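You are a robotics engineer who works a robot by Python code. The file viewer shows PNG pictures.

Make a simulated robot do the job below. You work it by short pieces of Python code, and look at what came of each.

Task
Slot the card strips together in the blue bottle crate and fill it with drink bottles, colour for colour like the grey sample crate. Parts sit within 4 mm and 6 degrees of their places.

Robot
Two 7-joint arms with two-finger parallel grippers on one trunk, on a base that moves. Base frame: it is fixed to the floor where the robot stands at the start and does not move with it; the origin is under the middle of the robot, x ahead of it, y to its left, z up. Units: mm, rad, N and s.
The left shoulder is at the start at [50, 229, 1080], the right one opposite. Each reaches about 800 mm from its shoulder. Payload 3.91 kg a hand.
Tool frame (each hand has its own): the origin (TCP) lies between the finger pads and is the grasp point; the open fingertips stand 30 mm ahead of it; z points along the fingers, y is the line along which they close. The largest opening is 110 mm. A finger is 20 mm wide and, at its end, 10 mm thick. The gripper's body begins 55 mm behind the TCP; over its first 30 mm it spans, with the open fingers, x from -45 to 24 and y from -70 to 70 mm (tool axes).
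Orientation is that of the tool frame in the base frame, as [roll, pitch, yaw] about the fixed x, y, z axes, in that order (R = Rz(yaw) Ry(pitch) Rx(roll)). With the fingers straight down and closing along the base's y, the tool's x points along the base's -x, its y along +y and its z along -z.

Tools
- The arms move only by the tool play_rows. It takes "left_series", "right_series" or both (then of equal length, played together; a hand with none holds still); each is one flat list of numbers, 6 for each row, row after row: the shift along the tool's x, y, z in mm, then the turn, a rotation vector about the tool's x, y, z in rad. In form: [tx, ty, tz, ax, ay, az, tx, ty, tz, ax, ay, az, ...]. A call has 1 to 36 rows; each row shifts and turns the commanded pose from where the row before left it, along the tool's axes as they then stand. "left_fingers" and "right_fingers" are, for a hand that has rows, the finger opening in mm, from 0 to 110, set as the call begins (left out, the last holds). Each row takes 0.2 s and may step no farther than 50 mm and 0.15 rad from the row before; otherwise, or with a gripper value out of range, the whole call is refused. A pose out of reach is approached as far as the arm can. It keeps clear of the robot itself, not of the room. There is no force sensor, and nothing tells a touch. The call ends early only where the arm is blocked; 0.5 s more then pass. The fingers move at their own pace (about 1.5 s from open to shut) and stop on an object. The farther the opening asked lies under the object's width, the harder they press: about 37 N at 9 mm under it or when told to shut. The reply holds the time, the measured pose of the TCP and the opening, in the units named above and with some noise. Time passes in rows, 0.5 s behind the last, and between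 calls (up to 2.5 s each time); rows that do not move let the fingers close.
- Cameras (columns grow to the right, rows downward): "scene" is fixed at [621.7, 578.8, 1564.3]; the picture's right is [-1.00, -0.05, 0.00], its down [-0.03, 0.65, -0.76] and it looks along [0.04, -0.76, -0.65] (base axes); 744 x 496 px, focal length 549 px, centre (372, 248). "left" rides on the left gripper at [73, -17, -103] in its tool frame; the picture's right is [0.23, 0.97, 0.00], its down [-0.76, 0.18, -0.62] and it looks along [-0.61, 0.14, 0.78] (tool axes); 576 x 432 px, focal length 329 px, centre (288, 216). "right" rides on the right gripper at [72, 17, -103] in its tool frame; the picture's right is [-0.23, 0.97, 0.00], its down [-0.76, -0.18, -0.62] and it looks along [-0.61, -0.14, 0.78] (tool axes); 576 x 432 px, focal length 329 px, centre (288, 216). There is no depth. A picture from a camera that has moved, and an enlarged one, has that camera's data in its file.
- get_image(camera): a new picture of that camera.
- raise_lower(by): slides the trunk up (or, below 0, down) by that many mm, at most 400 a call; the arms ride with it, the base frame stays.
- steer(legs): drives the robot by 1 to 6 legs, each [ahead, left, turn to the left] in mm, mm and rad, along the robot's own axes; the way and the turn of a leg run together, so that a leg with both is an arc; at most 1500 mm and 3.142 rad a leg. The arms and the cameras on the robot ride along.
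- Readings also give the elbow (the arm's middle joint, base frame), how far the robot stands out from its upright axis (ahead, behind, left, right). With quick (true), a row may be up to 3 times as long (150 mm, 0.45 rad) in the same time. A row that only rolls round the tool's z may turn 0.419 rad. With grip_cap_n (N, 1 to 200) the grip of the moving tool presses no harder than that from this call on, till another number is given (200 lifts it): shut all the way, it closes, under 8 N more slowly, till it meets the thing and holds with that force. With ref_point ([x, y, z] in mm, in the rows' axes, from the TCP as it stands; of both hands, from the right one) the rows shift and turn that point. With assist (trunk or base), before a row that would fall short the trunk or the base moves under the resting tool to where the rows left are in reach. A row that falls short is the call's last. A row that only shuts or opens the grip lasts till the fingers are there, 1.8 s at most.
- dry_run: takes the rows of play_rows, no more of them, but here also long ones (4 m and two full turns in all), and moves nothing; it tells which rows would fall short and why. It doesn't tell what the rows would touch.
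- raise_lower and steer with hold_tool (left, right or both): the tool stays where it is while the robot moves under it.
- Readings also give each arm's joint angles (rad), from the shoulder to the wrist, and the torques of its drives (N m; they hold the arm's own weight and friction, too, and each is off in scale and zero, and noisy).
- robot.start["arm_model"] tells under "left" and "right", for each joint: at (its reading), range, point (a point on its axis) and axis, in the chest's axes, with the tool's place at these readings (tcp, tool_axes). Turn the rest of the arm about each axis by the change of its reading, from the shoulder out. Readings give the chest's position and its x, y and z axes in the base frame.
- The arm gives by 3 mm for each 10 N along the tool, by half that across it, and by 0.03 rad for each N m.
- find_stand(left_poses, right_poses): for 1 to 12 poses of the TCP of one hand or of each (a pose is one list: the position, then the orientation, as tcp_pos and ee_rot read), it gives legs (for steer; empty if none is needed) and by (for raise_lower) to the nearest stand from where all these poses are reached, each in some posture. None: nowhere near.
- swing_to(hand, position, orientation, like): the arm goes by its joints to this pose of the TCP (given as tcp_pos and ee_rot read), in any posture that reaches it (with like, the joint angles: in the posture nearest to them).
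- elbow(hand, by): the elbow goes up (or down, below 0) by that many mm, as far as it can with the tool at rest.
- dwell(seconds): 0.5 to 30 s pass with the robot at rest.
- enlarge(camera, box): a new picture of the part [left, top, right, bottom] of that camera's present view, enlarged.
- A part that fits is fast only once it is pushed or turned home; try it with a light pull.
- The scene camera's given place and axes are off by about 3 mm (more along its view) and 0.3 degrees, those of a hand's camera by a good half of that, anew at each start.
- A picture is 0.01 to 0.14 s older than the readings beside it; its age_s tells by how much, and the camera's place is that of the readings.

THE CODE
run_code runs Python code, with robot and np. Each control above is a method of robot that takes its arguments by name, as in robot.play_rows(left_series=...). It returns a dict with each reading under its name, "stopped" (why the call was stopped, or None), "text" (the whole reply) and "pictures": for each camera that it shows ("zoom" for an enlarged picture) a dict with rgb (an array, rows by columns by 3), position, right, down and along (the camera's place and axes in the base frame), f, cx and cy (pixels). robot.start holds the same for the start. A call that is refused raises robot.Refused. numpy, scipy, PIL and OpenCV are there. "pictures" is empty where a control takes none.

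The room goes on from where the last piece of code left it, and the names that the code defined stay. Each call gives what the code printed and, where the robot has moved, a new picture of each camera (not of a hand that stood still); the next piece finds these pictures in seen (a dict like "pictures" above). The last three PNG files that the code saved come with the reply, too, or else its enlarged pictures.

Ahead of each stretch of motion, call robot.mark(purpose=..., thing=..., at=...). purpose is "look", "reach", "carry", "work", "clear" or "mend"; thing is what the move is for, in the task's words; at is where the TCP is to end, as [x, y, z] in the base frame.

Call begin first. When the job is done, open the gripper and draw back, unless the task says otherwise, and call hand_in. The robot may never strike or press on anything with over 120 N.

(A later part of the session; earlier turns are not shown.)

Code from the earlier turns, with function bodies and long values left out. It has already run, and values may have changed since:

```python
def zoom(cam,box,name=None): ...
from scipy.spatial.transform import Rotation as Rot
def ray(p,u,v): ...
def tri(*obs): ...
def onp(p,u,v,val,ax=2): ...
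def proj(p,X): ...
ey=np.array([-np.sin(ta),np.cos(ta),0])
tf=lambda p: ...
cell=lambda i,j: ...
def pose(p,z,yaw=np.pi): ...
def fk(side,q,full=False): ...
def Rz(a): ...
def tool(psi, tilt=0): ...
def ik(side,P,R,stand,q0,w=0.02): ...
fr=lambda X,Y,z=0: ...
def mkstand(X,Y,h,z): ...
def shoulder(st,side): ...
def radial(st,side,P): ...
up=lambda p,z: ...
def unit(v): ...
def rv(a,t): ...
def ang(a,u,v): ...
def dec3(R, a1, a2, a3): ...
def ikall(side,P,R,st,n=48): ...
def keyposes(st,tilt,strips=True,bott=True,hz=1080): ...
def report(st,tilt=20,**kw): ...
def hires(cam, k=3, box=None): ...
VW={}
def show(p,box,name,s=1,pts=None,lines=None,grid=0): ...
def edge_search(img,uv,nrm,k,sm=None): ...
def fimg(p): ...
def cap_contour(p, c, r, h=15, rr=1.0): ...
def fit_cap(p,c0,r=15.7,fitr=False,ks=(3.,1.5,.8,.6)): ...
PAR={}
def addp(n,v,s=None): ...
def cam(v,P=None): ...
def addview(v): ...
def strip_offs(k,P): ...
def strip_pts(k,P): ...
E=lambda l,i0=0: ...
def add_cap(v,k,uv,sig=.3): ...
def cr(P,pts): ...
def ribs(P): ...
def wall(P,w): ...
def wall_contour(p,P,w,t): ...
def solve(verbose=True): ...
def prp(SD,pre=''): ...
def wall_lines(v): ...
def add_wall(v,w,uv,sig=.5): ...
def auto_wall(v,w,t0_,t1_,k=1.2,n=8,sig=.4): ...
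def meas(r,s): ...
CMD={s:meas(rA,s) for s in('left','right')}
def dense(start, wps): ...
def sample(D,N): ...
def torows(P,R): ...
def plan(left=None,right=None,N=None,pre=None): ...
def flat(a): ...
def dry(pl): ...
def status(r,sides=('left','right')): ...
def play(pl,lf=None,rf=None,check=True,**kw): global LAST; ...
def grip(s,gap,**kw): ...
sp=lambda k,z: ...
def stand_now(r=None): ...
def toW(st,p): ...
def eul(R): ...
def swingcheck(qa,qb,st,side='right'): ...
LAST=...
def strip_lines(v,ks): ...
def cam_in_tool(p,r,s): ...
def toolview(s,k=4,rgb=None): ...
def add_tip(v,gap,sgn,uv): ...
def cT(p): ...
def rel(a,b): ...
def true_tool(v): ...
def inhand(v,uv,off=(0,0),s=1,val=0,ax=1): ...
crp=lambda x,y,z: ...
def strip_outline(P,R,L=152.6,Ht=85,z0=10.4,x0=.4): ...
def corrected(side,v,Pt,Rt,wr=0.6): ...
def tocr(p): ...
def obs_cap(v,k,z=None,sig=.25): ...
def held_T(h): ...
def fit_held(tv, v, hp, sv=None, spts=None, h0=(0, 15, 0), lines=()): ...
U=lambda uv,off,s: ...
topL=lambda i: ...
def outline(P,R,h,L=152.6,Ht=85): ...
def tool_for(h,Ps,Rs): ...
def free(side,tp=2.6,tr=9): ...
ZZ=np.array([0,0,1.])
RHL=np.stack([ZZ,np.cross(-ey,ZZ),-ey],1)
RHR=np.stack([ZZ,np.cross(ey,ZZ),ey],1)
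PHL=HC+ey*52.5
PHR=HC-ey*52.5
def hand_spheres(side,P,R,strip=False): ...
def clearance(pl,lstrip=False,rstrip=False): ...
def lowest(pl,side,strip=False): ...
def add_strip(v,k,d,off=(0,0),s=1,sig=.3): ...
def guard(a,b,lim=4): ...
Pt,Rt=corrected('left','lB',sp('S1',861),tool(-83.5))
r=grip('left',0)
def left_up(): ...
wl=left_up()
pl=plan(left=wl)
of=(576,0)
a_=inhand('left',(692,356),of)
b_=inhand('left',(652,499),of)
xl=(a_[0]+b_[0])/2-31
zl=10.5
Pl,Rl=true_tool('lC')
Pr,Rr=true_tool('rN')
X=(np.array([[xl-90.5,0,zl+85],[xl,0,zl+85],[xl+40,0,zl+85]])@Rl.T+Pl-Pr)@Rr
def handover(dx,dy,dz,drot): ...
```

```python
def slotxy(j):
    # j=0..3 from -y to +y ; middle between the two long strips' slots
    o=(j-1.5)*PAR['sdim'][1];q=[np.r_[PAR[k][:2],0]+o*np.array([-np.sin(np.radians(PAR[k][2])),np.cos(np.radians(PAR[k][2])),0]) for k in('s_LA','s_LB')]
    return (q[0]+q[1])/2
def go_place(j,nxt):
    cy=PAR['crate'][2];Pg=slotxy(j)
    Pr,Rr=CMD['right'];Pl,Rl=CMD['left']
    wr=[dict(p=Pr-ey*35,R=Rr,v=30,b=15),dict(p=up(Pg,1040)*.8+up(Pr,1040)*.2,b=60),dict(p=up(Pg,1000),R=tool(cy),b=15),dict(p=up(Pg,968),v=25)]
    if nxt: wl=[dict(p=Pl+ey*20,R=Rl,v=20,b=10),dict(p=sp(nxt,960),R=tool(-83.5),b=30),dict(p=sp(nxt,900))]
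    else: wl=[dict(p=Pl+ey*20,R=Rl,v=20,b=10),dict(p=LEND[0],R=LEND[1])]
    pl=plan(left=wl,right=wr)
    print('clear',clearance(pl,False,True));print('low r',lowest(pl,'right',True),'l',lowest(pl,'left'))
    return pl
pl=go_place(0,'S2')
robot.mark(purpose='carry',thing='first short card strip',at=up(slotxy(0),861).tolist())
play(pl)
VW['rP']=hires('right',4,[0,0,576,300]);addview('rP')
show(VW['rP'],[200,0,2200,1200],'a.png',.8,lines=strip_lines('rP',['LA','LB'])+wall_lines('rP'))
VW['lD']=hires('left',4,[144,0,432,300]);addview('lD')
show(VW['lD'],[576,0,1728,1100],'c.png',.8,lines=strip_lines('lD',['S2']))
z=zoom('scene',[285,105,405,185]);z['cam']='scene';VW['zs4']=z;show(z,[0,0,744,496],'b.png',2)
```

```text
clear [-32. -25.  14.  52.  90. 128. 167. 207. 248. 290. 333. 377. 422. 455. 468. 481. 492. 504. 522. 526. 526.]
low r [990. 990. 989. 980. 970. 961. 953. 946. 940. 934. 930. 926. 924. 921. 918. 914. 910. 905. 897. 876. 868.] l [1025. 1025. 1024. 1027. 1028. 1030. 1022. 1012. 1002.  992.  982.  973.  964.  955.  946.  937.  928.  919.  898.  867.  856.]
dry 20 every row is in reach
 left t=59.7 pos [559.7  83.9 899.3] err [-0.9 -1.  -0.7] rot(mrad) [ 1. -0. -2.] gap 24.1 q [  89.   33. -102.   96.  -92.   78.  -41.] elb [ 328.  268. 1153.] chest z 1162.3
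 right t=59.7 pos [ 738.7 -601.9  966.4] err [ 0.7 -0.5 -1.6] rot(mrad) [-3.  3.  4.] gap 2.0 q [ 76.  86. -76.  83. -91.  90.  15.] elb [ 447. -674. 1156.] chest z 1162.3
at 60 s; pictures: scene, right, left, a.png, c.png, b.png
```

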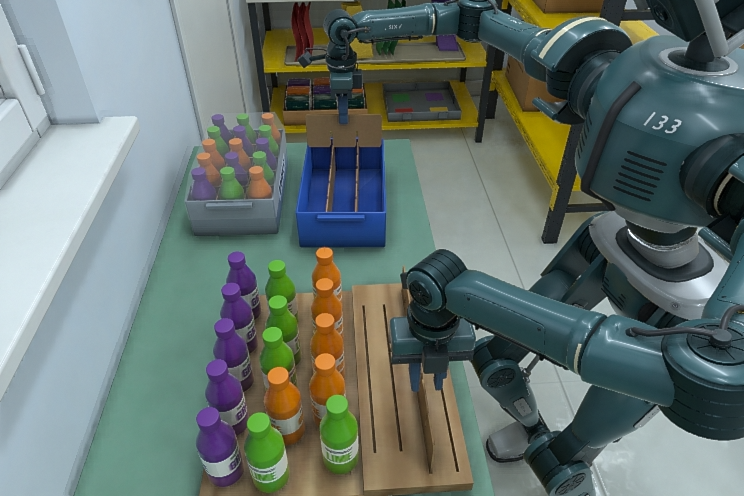

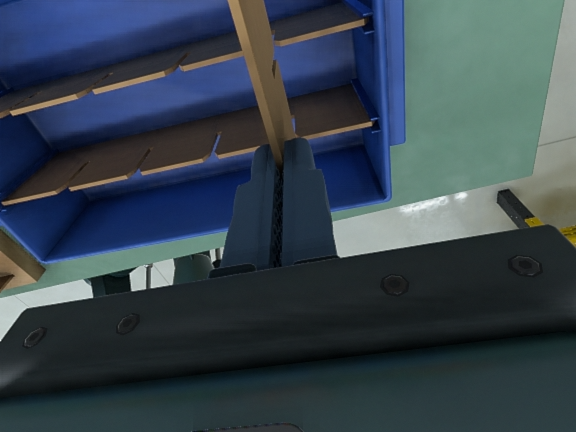

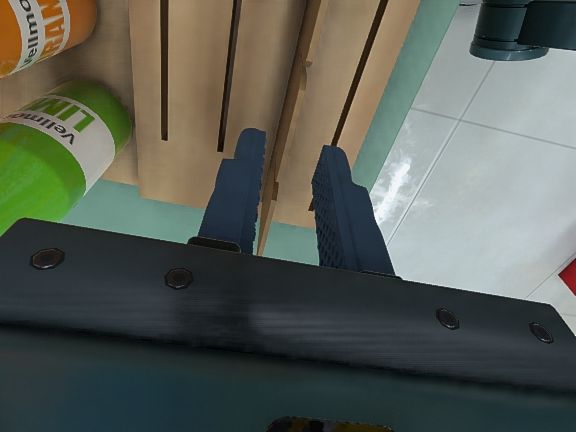

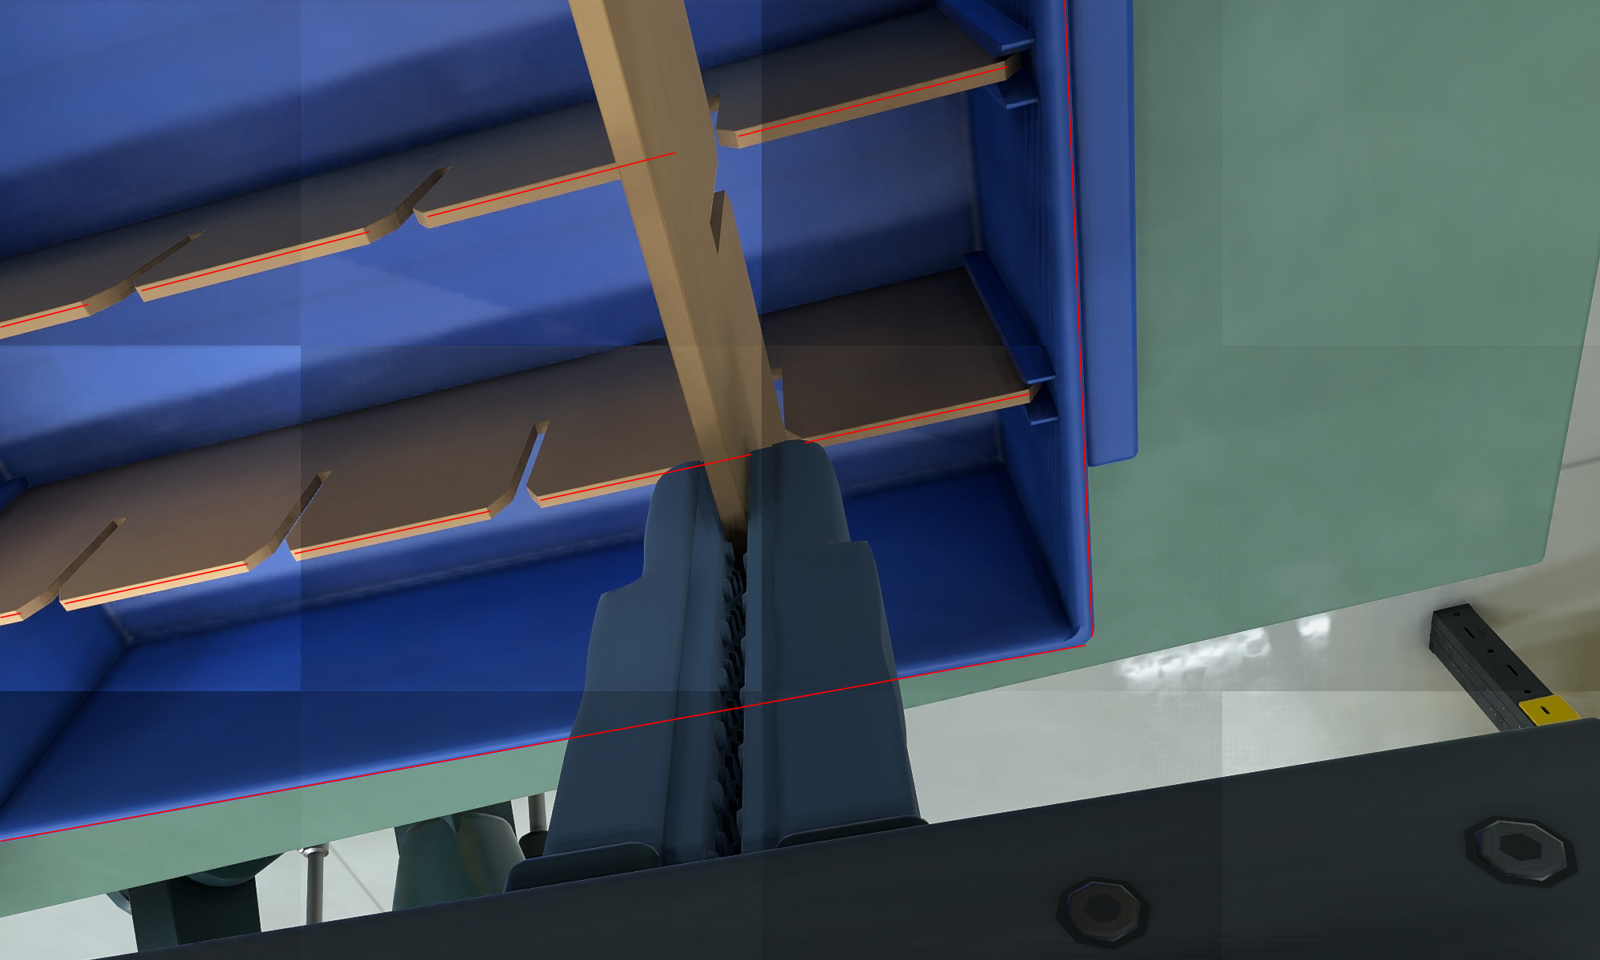

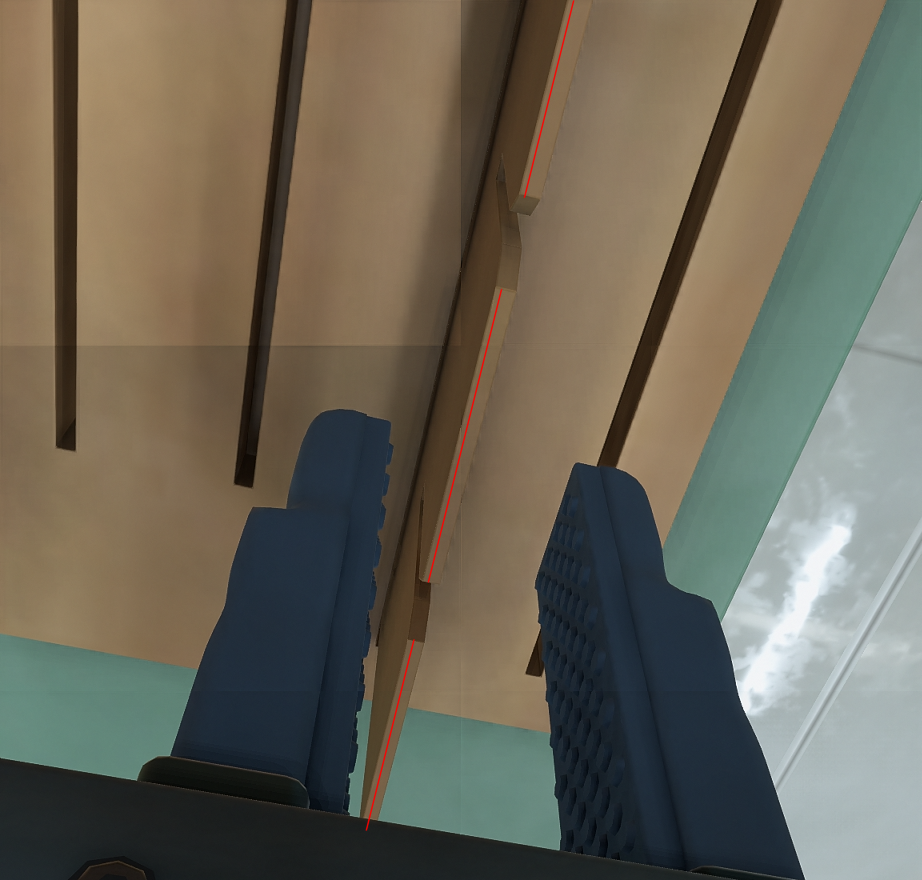

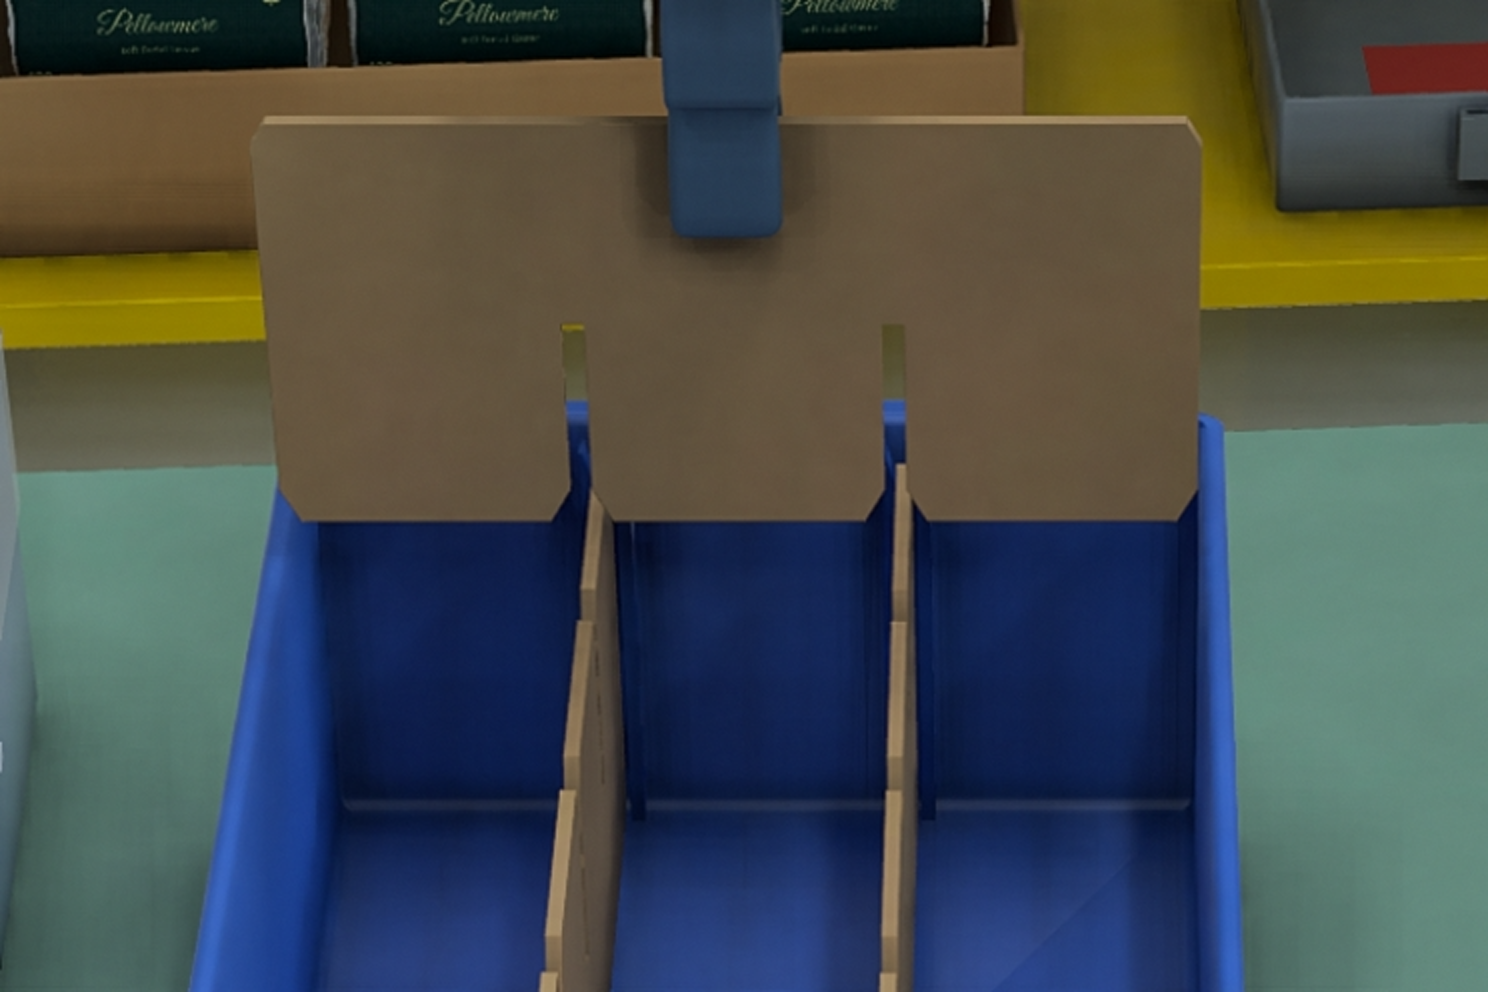

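```python
of=(200,0)
add_strip('rP','LB',{0:(1005,70),1:(737,139),3:(427,220),4:(368,236),5:(141,294),6:(86,309)},of,.8)
add_strip('rP','LA',{0:(1030,396),3:(541,501),4:(490,513),5:(293,554),6:(245,566),7:(66,604),8:(19,615)},of,.8)
add_strip('lD','S2',{1:(529,196),2:(505,289),3:(431,581),4:(416,640)},(576,0),.8)
auto_wall('rP','x-',.4,.85,k=.8,sig=.3);auto_wall('rP','y-',.05,.75,k=.8,sig=.3)
SD=solve(False);prp(SD,'c');prp(SD,'s_L');prp(SD,'sd')
def held_short(v,sv,pts,s=2):
    P,R=true_tool(v);p=cam(sv);out=[]
    for uv in pts:
        o,d=ray(p,uv[0]/s,uv[1]/s);n=R[:,1];t=((P-n*1.5-o)@n)/(d@n);out.append(o+d*t+n*1.5)
    X=np.array(out);return X,(X-P)@R
X,Xt=held_short('rP','zs4',[(302,521),(552,521),(614,521),(866,521),(929,521),(1177,521),(262,124),(1187,124)])
print(Xt);print(np.array([tocr(x) for x in X]));print('slot',tocr(slotxy(0)))
for s,v in(('left','lD'),('right','rP')):
    P,R=true_tool(v);print(s,'tool err',P-CMD[s][0],Rot.from_matrix(R@CMD[s][1].T).as_rotvec()*1e3)
print('slot end in hand',inhand('right',(718,251),of,.8,val=1.5),inhand('right',(710,222),of,.8,val=1.5))
```

```text
rP x- off mm 0.28 good 0.9375 g 50.0
rP y- off mm -0.54 good 1.0 g 44.0
c_scene [ 1.03 -1.58  5.08  0.25  3.45  1.54] +- [1.03 0.77 0.99 0.65 0.94 1.02]
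c_left [-0.79  0.79  2.98 -4.   -0.49 -1.31] +- [0.28 0.38 0.45 1.29 1.32 1.19]
c_right [ 1.1  -0.25  3.52  1.97 -0.53  1.08] +- [0.22 0.34 0.37 0.94 0.83 0.81]
capz [916.49] +- [0.38]
crate [ 733.41 -508.87    2.54] +- [0.28 0.34 0.05]
cdim [766.36 858.64  94.58 156.14 147.05   3.57   2.01] +- [0.72 0.43 0.16 0.18 0.58 0.14 0.18]
s_L1 [611.55  -9.83   6.48] +- [0.25 0.26 0.08]
s_L2 [651.2   -5.29   6.52] +- [0.25 0.26 0.07]
s_LA [ 702.27 -509.69    2.67] +- [0.27 0.32 0.07]
s_LB [ 764.84 -506.97    2.62] +- [0.29 0.34 0.08]
sdim [851.59  61.96   6.15 148.49  86.39] +- [0.39 0.07 0.04 0.19 0.12]
[[ 86.6  -0.   97.9]
 [ 37.2  -0.   98. ]
 [ 25.   -0.   98. ]
 [-24.9  -0.   98.1]
 [-37.3  -0.   98.1]
 [-86.4  -0.   98.3]
 [ 87.8  -0.   12. ]
 [-87.4  -0.   12.3]]
[[ 87.1 -94.4 870.5]
 [ 37.6 -94.6 870.4]
 [ 25.4 -94.7 870.4]
 [-24.4 -94.8 870.3]
 [-36.9 -94.9 870.3]
 [-85.9 -95.1 870.2]
 [ 88.3 -94.2 956.3]
 [-86.9 -94.8 956.1]]
slot [  0.3 -92.4   0. ]
left tool err [-0.3 -0.6  0.3] [ 0.9  0.1 -3. ]
right tool err [ 0.1 -1.8  0.4] [-2.6  0.5  3.6]
slot end in hand [28.7  1.5 57. ] [32.9  1.5 55.9]
at 60 s; pictures: none, as the robot has not moved
```

```python
def seat_targets(v,X,j):
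    # X: world points of the held strip's lower edge (6), from +x to -x
    c=X[:6].mean(0);d=X[0]-X[5];yaw=np.arctan2(d[1],d[0]);pit=np.arcsin(d[2]/np.linalg.norm(d))
    P,R=true_tool(v);Pc,Rc=CMD['right']
    q=[np.r_[PAR[k][:2],0]+(j-1.5)*PAR['sdim'][1]*np.array([-np.sin(np.radians(PAR[k][2])),np.cos(np.radians(PAR[k][2])),0]) for k in('s_LA','s_LB')]
    yt=(np.arctan2(*(q[1]-q[0])[[1,0]])+np.radians(PAR['crate'][2]))/2
    u=np.array([np.cos(yt),np.sin(yt),0]);w=np.cross(ZZ,u)
    roll=R[:,2]@w
    dR=Rot.from_rotvec(0.7*(ZZ*(yt-yaw)+w*pit-u*roll)).as_matrix()
    Pn=up(slotxy(j),c[2])+dR@(P-c);sh=Pn-P
    print('shift',sh,'rot',Rot.from_matrix(dR).as_rotvec()*1e3,'drop',c[2]-PAR['cdim'][0])
    assert np.linalg.norm(sh)<4.5 and Rot.from_matrix(dR).magnitude()<0.02
    return Pc+sh,dR@Rc,Pc[2]-(c[2]-PAR['cdim'][0])
Pt,Rt,zs_=seat_targets('rP',X,0)
Pl,Rl=corrected('left','lD',sp('S2',861),tool(-83.5));guard(Pl,CMD['left'][0]);print(Pl,Pt,zs_)
play(plan(right=[dict(p=up(Pt,Pt[2]-8),R=Rt,v=8,b=2),dict(p=up(Pt,zs_+62),v=9)],left=[dict(p=Pl,R=Rl,v=20)]))
z=zoom('scene',[285,105,405,185],'a.png')
assert free('right',3)
play(plan(right=[dict(p=up(Pt,zs_+8),v=14,b=2),dict(p=up(Pt,zs_-2),v=5)]));print(LAST['right_joint torques'])
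z=zoom('scene',[285,125,405,205],'b.png')
```

```text
shift [-0.1  2.2  0. ] rot [ 1.8  1.3 -2.8] drop 103.97155351411675
[560.9  85.5 860.7] [ 737.8 -599.2  968. ] 864.0284464858833
dry 7 every row is in reach
 left t=61.6 pos [560.2  86.4 861.2] err [-0.7  0.9  0.5] rot(mrad) [ 2. -0. -3.] gap 24.1 q [  85.   32. -104.   94.  -96.   74.  -42.] elb [ 330.  261. 1132.] chest z 1162.3
 right t=61.6 pos [ 737.6 -599.7  927.7] err [-0.2 -0.5  1.7] rot(mrad) [-4.  2.  7.] gap 2.0 q [ 71.  86. -78.  83. -91.  83.  15.] elb [ 451. -677. 1152.] chest z 1162.3
dry 8 every row is in reach
 right t=63.4 pos [ 736.5 -599.7  863.2] err [-1.3 -0.5  1.2] rot(mrad) [-4.  2.  7.] gap 2.0 q [ 65.  83. -81.  80. -90.  73.  15.] elb [ 457. -666. 1138.] chest z 1162.3
[6.82, 5.2, 5.43, 0.5, -0.12, -0.46, -0.02]
at 63 s; pictures: scene, right, left, a.png, b.png
```

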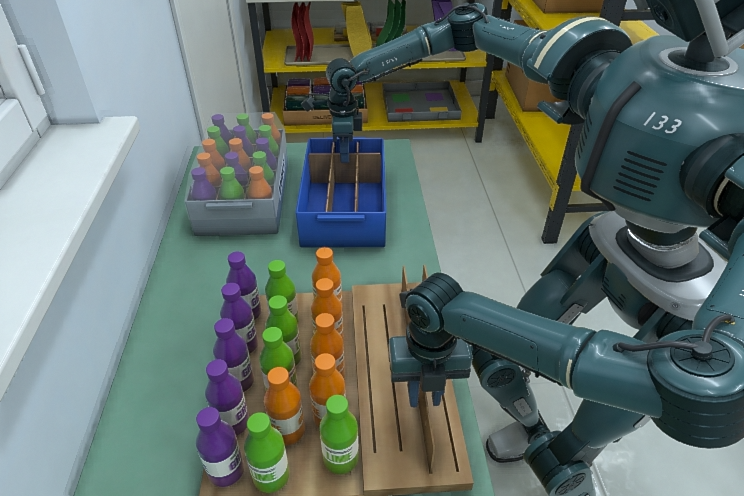

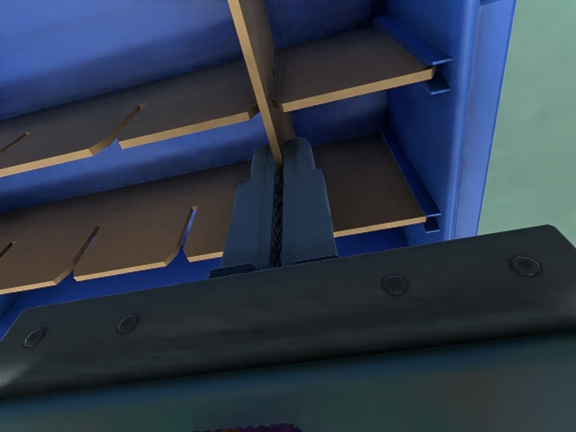

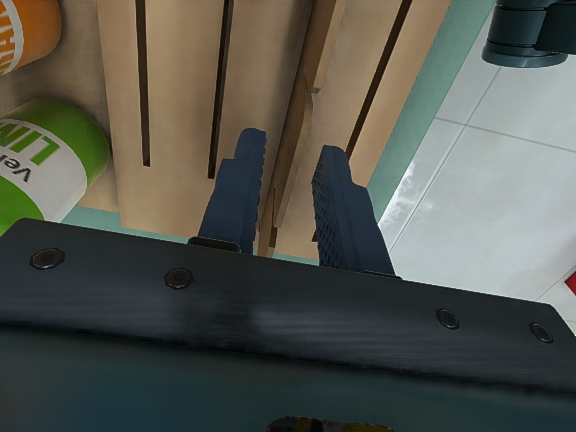

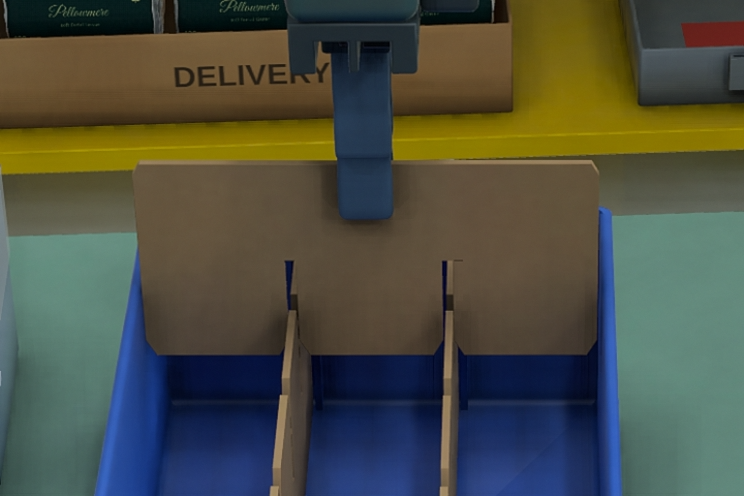

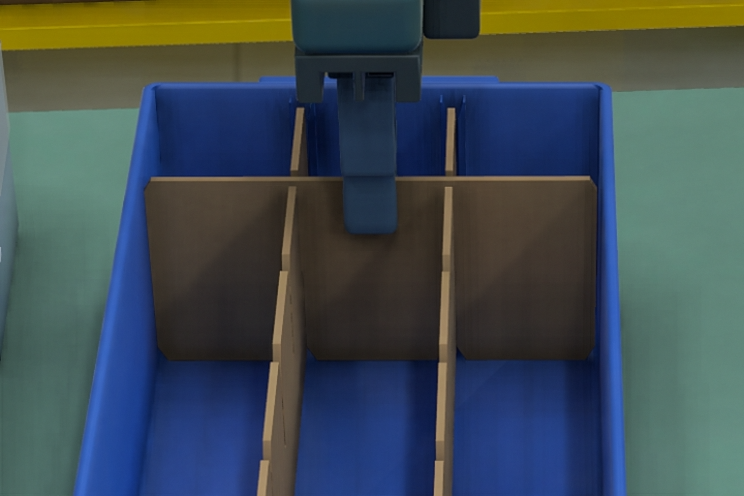

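```python
def both_grip(lf,rf):
    return play({s:(np.array([CMD[s][0]]*2),np.array([CMD[s][1]]*2),np.zeros((1,6))) for s in CMD},lf=lf,rf=rf,check=False)
def to_handover(name):
    robot.mark(purpose='clear',thing='seated short card strip (left hand grips the next one)',at=up(CMD['right'][0],905).tolist())
    r=both_grip(0,24);assert 1<r['left_finger_gap']<4 and r['right_finger_gap']>20
    P0=CMD['right'][0]
    wr=[dict(p=up(P0,905),v=25,b=0,R=CMD['right'][1]),dict(p=up(P0,1000)+[-20,20,0],b=70),dict(p=PHR-ey*130,b=30),dict(p=PHR-ey*75,R=RHR)]
    Pl=CMD['left'][0]
    wl=[dict(p=up(Pl,885),v=14,b=0,R=CMD['left'][1]),dict(p=up(Pl,955),b=25,R=CMD['left'][1]),dict(p=up(Pl,1040)*.6+up(PHL,1040)*.4,b=60),dict(p=PHL,R=RHL)]
    pl=plan(left=wl,right=wr);c=clearance(pl,True);print('clear',c);print('low',lowest(pl,'right'),lowest(pl,'left',True));assert c.min()>20
    robot.mark(purpose='carry',thing=name+' short card strip (turn it over by handing it to the right hand)',at=PHL.tolist())
    play(pl)
def ho_measure(tag):
    for s in('left','right'): VW[s[0]+tag]=hires(s,4,[144,0,432,300]);addview(s[0]+tag)
    T={}
    for s in('left','right'):
        a=true_tool(s[0]+tag);b=meas(LAST,s);T[s]=((a[0]+b[0])/2,Rot.from_matrix([a[1],b[1]]).mean().as_matrix())
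    (Pl,Rl),(Pr,Rr)=T['left'],T['right']
    X=(np.array([[-87.5,0,95],[0,0,95],[55,0,95]])@Rl.T+Pl-Pr)@Rr
    drot=Rot.from_matrix(Rl@np.diag([1,-1,-1])@Rr.T).as_rotvec()
    print('plain edge in right tool',X[1],'drot',drot*1e3)
    show(VW['r'+tag],[576,0,1728,1100],'a.png',.8,lines=[proj(cam('rT'),X)])
    show(VW['l'+tag],[900,200,1500,700],'b.png',1,pts=proj(cam('lT'),np.array([[37.15,0,10],[24.85,0,10]])))
    return X[1],drot
to_handover('second')
hx,drot=ho_measure('H2')
```

```text
left t=64.2 pos [560.   86.4 861.4] err [-0.9  0.9  0.7] rot(mrad) [ 2. -0. -3.] gap 1.9 q [  85.   33. -104.   94.  -96.   74.  -42.] elb [ 330.  261. 1134.] chest z 1162.3
 right t=64.2 pos [ 737.7 -600.5  862.3] err [-0.1 -1.3  0.3] rot(mrad) [-5.  3.  7.] gap 24.0 q [ 65.  83. -81.  80. -90.  73.  15.] elb [ 460. -666. 1142.] chest z 1162.3
clear [524. 524. 524. 523. 521. 518. 515. 499. 452. 404. 359. 315. 273. 232. 193. 157. 123.  88.  51.  36.]
low [ 818.  826.  848.  874.  902.  926.  946.  962.  976.  986.  995. 1005. 1015. 1025. 1035. 1041. 1039. 1034. 1027. 1025.] [761. 765. 776. 788. 809. 842. 857. 862. 868. 875. 883. 892. 902. 913. 925. 938. 952. 967. 982. 988.]
dry 19 every row is in reach
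 left t=68.5 pos [ 578.3  -72.6 1086. ] err [-0.7  0.2  1. ] rot(mrad) [ 4. -1. -3.] gap 1.9 q [ 61.  34. -63.  95. -32.  52. -76.] elb [ 296.  256. 1038.] chest z 1161.7
 right t=68.5 pos [ 598.9 -250.7 1083.4] err [-0.8  1.  -1.6] rot(mrad) [ 2. -1. -1.] gap 24.0 q [  96.   86. -111.  122.    8.   41. -111.] elb [ 448. -673. 1159.] chest z 1161.7
plain edge in right tool [ 0.2  0.7 85. ] drot [ 2.6  0.9 -1.9]
at 68 s; pictures: scene, right, left, a.png, b.png
```

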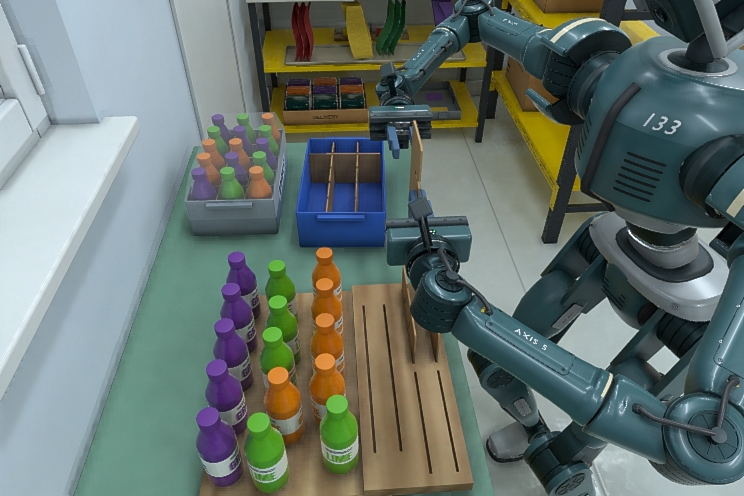

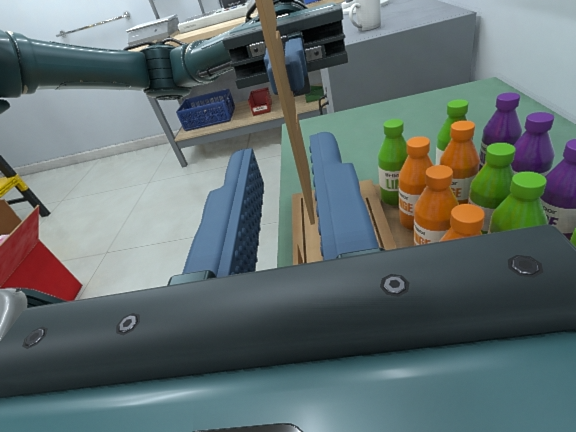

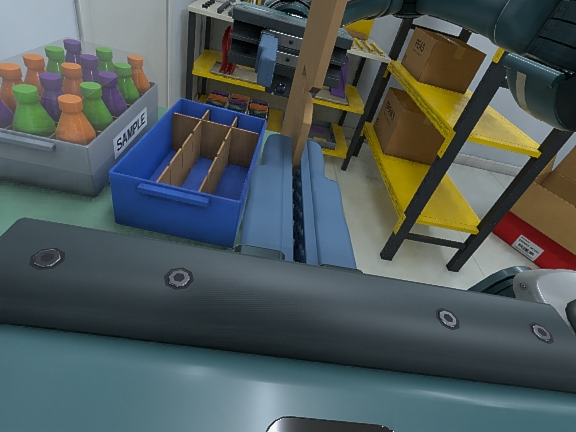

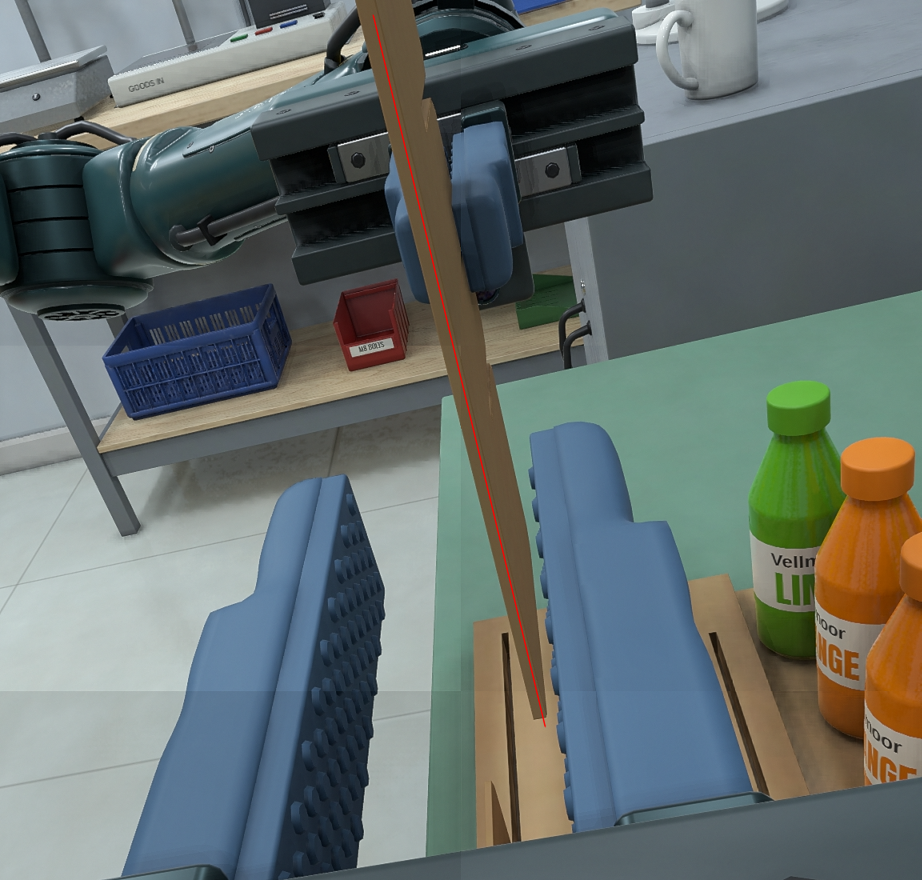

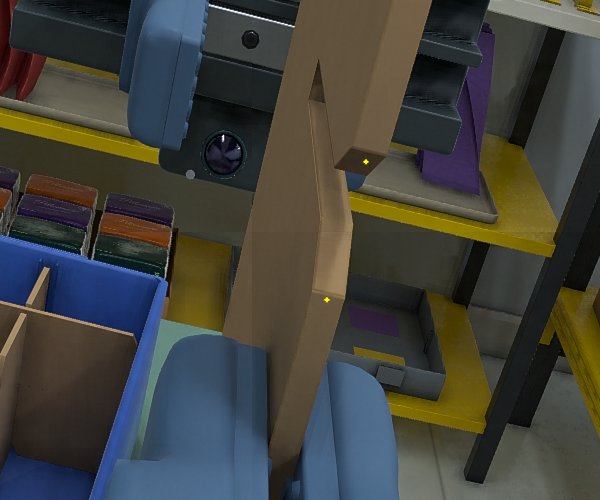

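```python
handover(1.5,0.3,76,np.array([2,3,0])*.7e-3)
def place_hover(j,nxt,tag,name):
    pl=go_place(j,nxt);assert clearance(pl,False,True)[3:].min()>15
    robot.mark(purpose='carry',thing=name+' short card strip',at=up(slotxy(j),862).tolist())
    play(pl)
    v='r'+tag;VW[v]=hires('right',4,[0,0,576,300]);addview(v)
    show(VW[v],[200,0,2200,1200],'a.png',.8,lines=strip_lines(v,['LA','LB'])+wall_lines(v))
    if nxt:
        v='l'+tag;VW[v]=hires('left',4,[144,0,432,300]);addview(v)
        show(VW[v],[576,0,1728,1100],'c.png',.8,lines=strip_lines(v,[nxt]))
    c=proj(cam('sA'),up(slotxy(j),900))/4
    z=zoom('scene',[round(c[0])-60,round(c[1])-35,round(c[0])+60,round(c[1])+45]);z['cam']='scene';VW['z'+tag]=z;show(z,[0,0,744,400],'b.png',2)
place_hover(1,'S3','Q','second')
```

```text
dry 5 every row is in reach
 right t=69.9 pos [ 590.3 -175.6 1084.2] err [-0.9  0.5 -2.3] rot(mrad) [-1. -4. -0.] gap 24.0 q [  96.   73. -112.  123.   22.   28. -123.] elb [ 504. -631. 1163.] chest z 1160.4
 right t=70.7 pos [ 590.6 -176.  1084.6] err [-0.6  0.1 -1.9] rot(mrad) [-1. -3. -2.] gap 1.8 q [  96.   73. -113.  123.   22.   28. -123.] elb [ 502. -632. 1163.] chest z 1160.4
 left t=71.5 pos [ 578.2  -72.4 1086.1] err [-0.8  0.4  1.1] rot(mrad) [ 5. -1. -4.] gap 23.8 q [ 61.  34. -63.  96. -32.  52. -76.] elb [ 297.  261. 1036.] chest z 1160.4
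clear [-32. -26.  12.  36.  59.  84. 110. 136. 163. 191. 218. 246. 274. 275. 273. 271. 270. 273. 280. 283. 284.]
low r [990. 990. 989. 979. 970. 961. 953. 946. 939. 934. 929. 926. 923. 920. 917. 913. 909. 904. 897. 876. 868.] l [1025. 1025. 1023. 1027. 1029. 1030. 1020. 1010. 1001.  991.  982.  972.  963.  954.  945.  936.  928.  919.  898.  867.  856.]
dry 20 every row is in reach
 left t=76.0 pos [ 541.7 -117.8  900. ] err [-1.6  0.1  0. ] rot(mrad) [-2.  1. -1.] gap 23.8 q [  97.    4. -111.   96.  -84.   69.  -15.] elb [ 422.  140. 1194.] chest z 1161.5
 right t=76.0 pos [ 734.6 -539.4  967.7] err [-0.4 -0.1 -0.3] rot(mrad) [2. 3. 4.] gap 1.8 q [ 94.  83. -95.  90. -89.  89.  26.] elb [ 462. -667. 1164.] chest z 1161.5
at 76 s; pictures: scene, right, left, a.png, c.png, b.png
```

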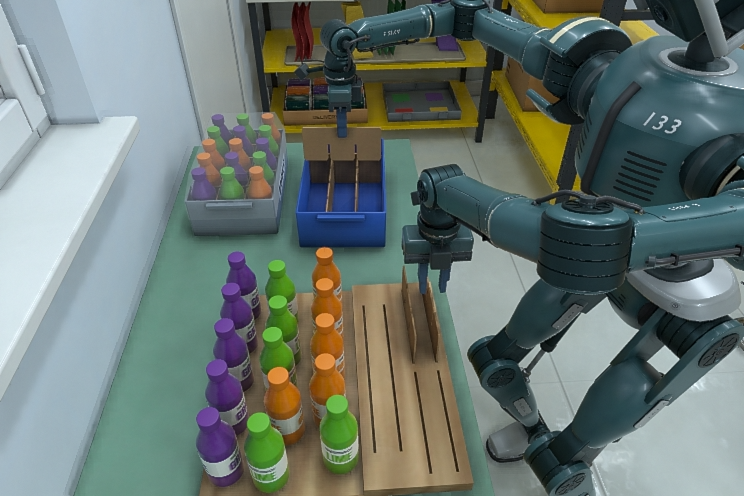

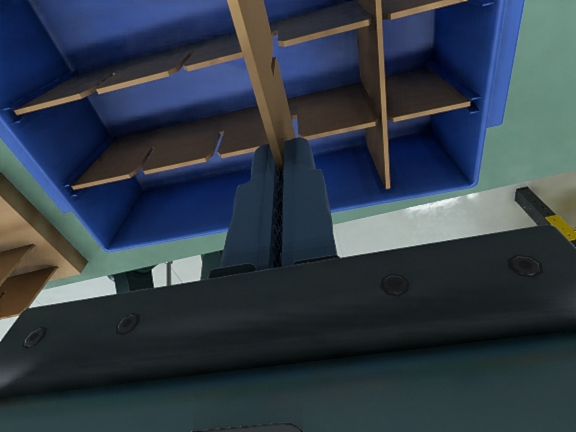

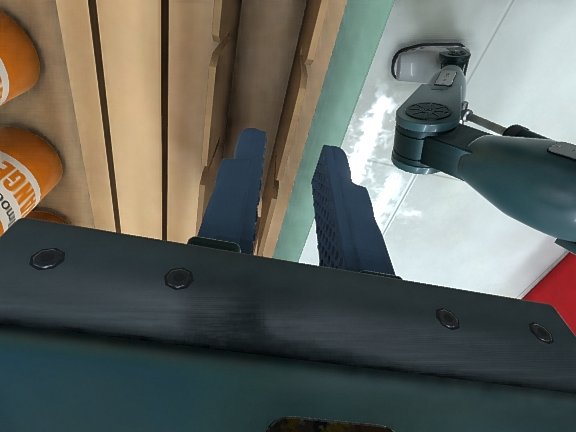

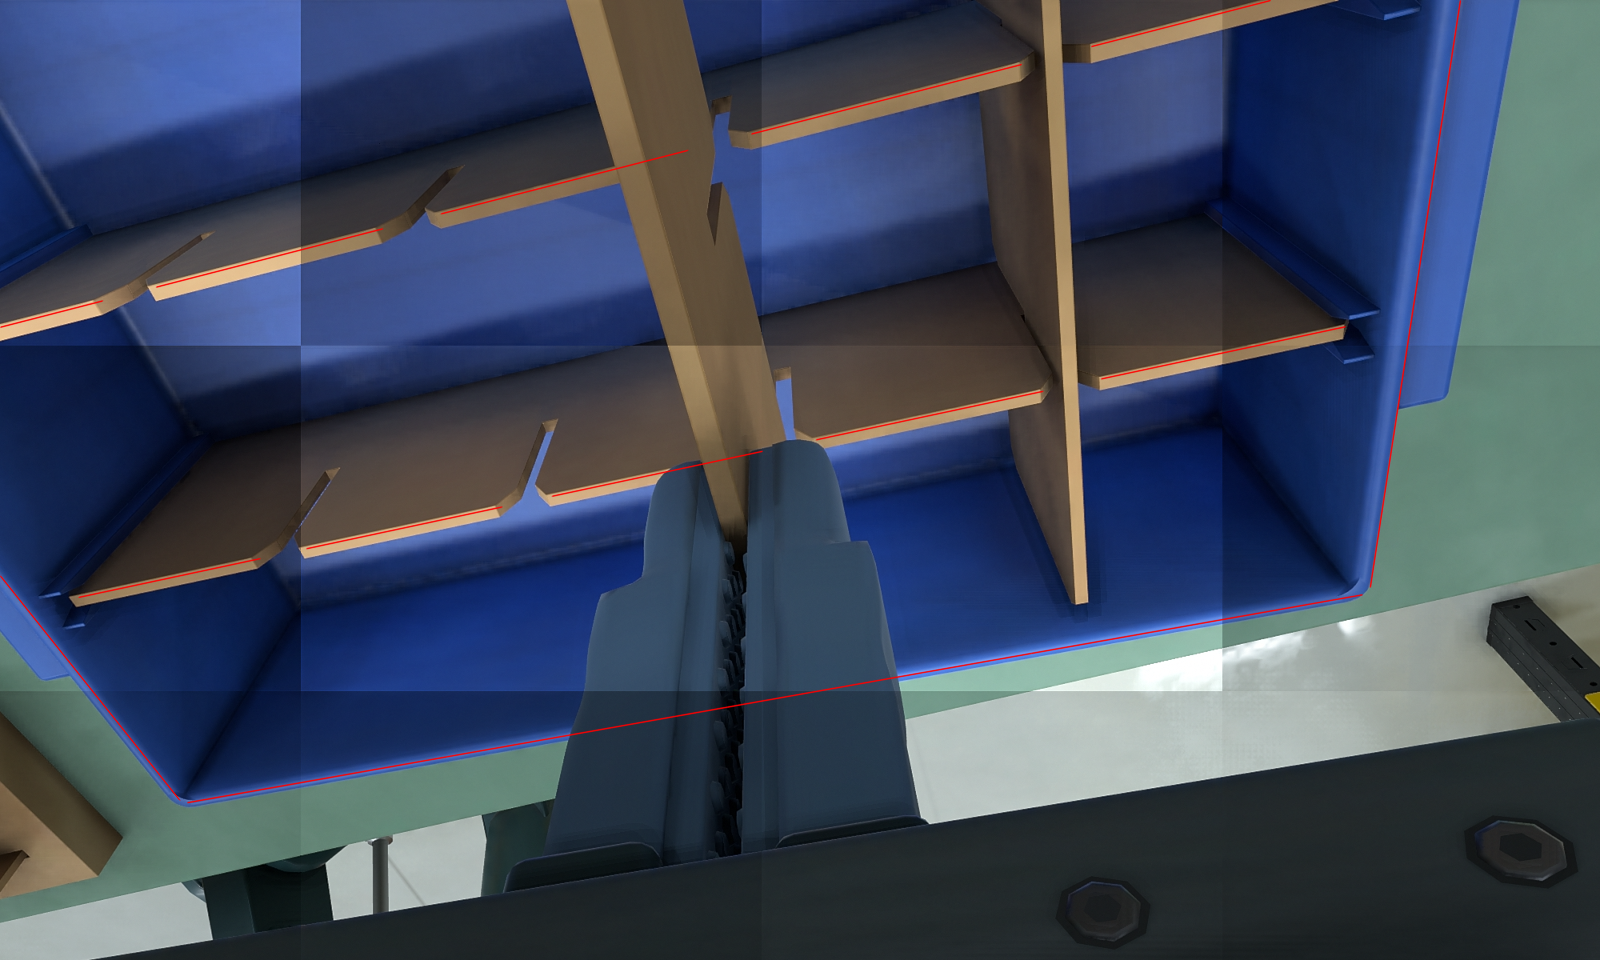

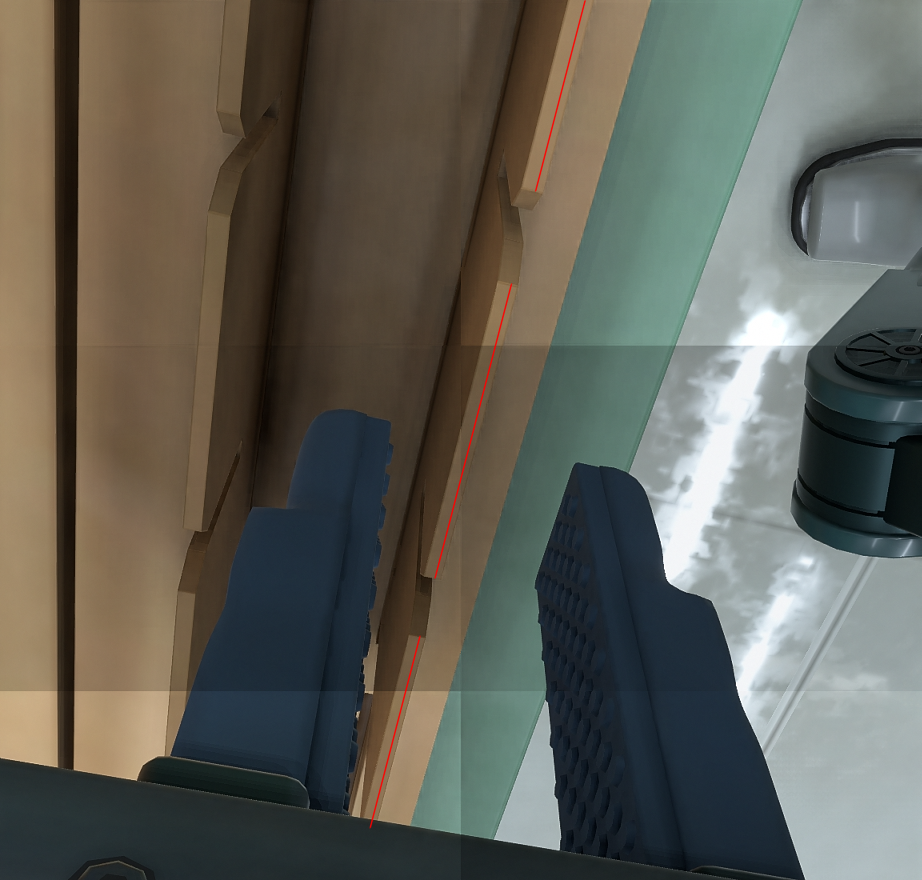

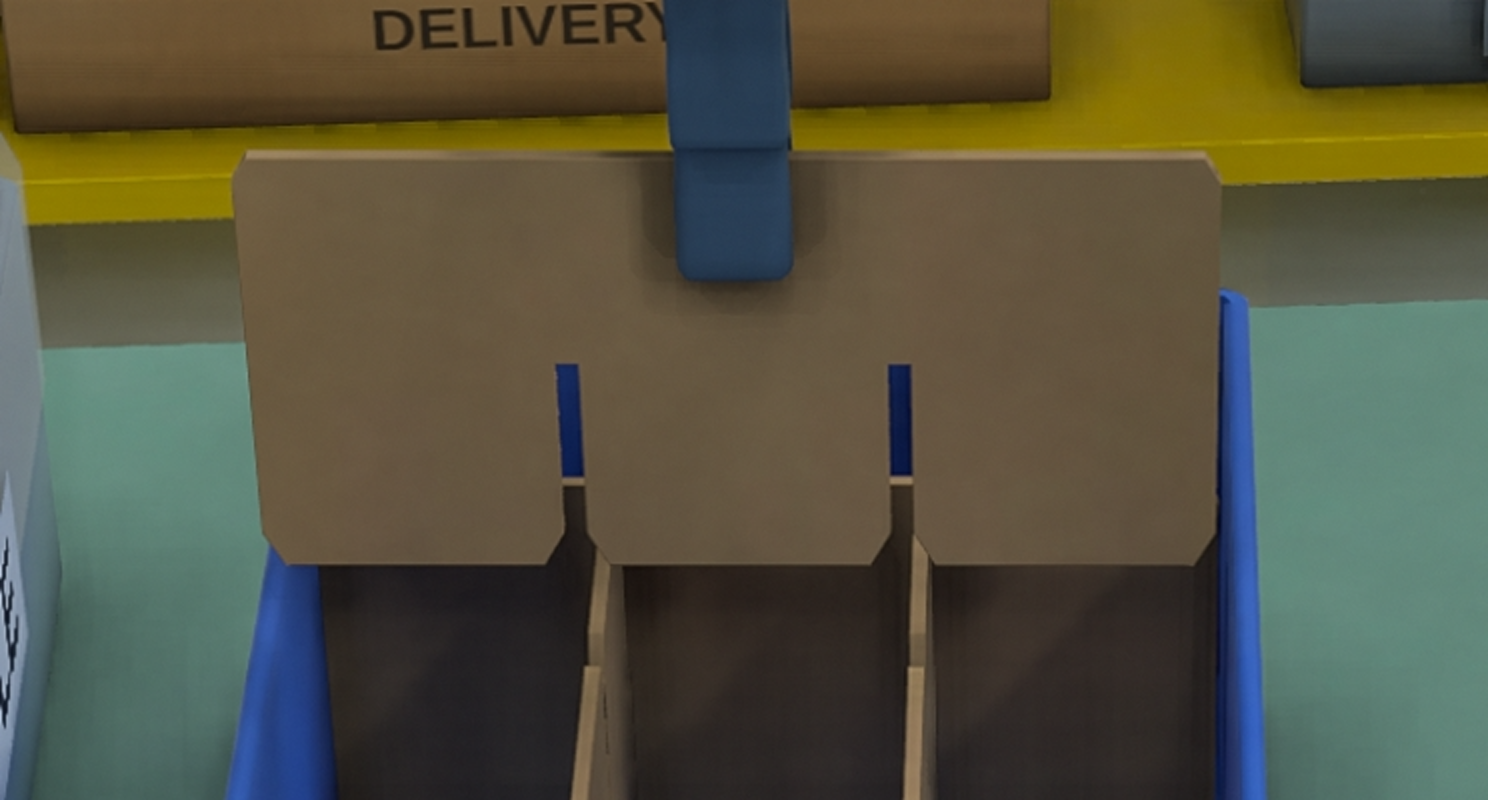

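```python
of=(200,0)
add_strip('rQ','LB',{1:(1091,53),2:(1020,70),3:(750,140),5:(440,220),6:(380,236),7:(154,293),8:(99,308)},of,.8,.4)
add_strip('rQ','LA',{0:(1343,331),1:(1099,382),2:(1041,396),5:(550,500),6:(500,511),7:(303,552),8:(256,563),9:(76,601)},of,.8,.4)
add_strip('lQ','S3',{1:(531,191),2:(507,283),3:(432,576),4:(418,635)},(576,0),.8);add_strip('lQ','S4',{1:(229,112),2:(219,212),3:(193,529),4:(187,591)},(576,0),.8)
auto_wall('rQ','x-',.6,.95,k=1.2,sig=.3);auto_wall('rQ','y+',.03,.15,k=1,sig=.4)
SD=solve(False);prp(SD,'c');prp(SD,'s_L')
def seat(j,nxt,tag,pts):
    X,Xt=held_short('r'+tag,'z'+tag,pts);print(Xt[[0,5]],tocr(X[0]),tocr(X[5]))
    assert abs(np.linalg.norm(X[0]-X[5])-173)<2
    Pt,Rt,zs_=seat_targets('r'+tag,X,j);wl=None
    if nxt:
        Pl,Rl=corrected('left','l'+tag,sp(nxt,861),tool(-83.6));guard(Pl,CMD['left'][0]);wl=[dict(p=Pl,R=Rl,v=20)]
    play(plan(right=[dict(p=up(Pt,Pt[2]-8),R=Rt,v=8,b=2),dict(p=up(Pt,zs_+62),v=9)],left=wl))
    assert free('right',3,12)
    play(plan(right=[dict(p=up(Pt,zs_+8),v=14,b=2),dict(p=up(Pt,zs_-2),v=5)]));print(LAST['right_joint torques'])
    z=zoom('scene',[285,135,405,225],'b.png')
seat(1,'S3','Q',[(286,564),(546,564),(610,564),(872,564),(937,564),(1195,565)])
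```

```text
rQ x- off mm -0.47 good 0.5 g 24.0
rQ y+ off mm -0.32 good 0.8125 g 16.0
c_scene [ 0.87 -1.93  4.98 -0.13  3.61  1.52] +- [1.02 0.75 0.97 0.62 0.92 1.  ]
c_left [-0.75  0.63  2.79 -4.7  -0.48 -1.  ] +- [0.28 0.37 0.43 1.26 1.29 1.17]
c_right [ 1.02 -0.48  3.5   1.54 -0.39  1.39] +- [0.22 0.33 0.36 0.92 0.8  0.77]
capz [916.5] +- [0.37]
crate [ 733.49 -509.01    2.49] +- [0.26 0.3  0.05]
cdim [766.16 858.33  94.68 155.97 146.81   3.57   1.84] +- [0.7  0.41 0.15 0.17 0.58 0.14 0.18]
s_L1 [611.55  -9.78   6.47] +- [0.24 0.25 0.08]
s_L2 [651.19  -5.24   6.51] +- [0.24 0.25 0.07]
s_LA [ 702.24 -509.36    2.67] +- [0.25 0.28 0.07]
s_LB [ 764.69 -506.66    2.65] +- [0.26 0.29 0.07]
[[ 88.4   0.   97.4]
 [-84.7  -0.   98.4]] [ 89.2 -29.9 871.7] [-83.9 -30.9 871.1]
shift [-2.2  0.6  0. ] rot [-2.8  2.5 -4.1] drop 105.32676078138422
dry 7 every row is in reach
 left t=77.9 pos [ 543.8 -118.   861.4] err [0.4 0.2 1.2] rot(mrad) [-5.  2.  0.] gap 23.8 q [  93.    2. -114.   93.  -88.   66.  -15.] elb [ 427.  130. 1168.] chest z 1161.5
 right t=77.9 pos [ 733.1 -539.3  924.1] err [ 0.3 -0.6 -0.6] rot(mrad) [-4. -1.  1.] gap 1.8 q [ 89.  83. -97.  91. -91.  82.  27.] elb [ 464. -666. 1158.] chest z 1161.5
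dry 8 every row is in reach
 right t=79.6 pos [ 732.5 -538.6  862.6] err [-0.3  0.1  1.9] rot(mrad) [-2.  1. -0.] gap 1.8 q [  81.   80. -100.   87.  -91.   72.   27.] elb [ 475. -657. 1148.] chest z 1161.6
[6.25, 1.66, 4.7, -0.03, -0.12, -0.43, -0.1]
at 80 s; pictures: scene, right, left, b.png
```

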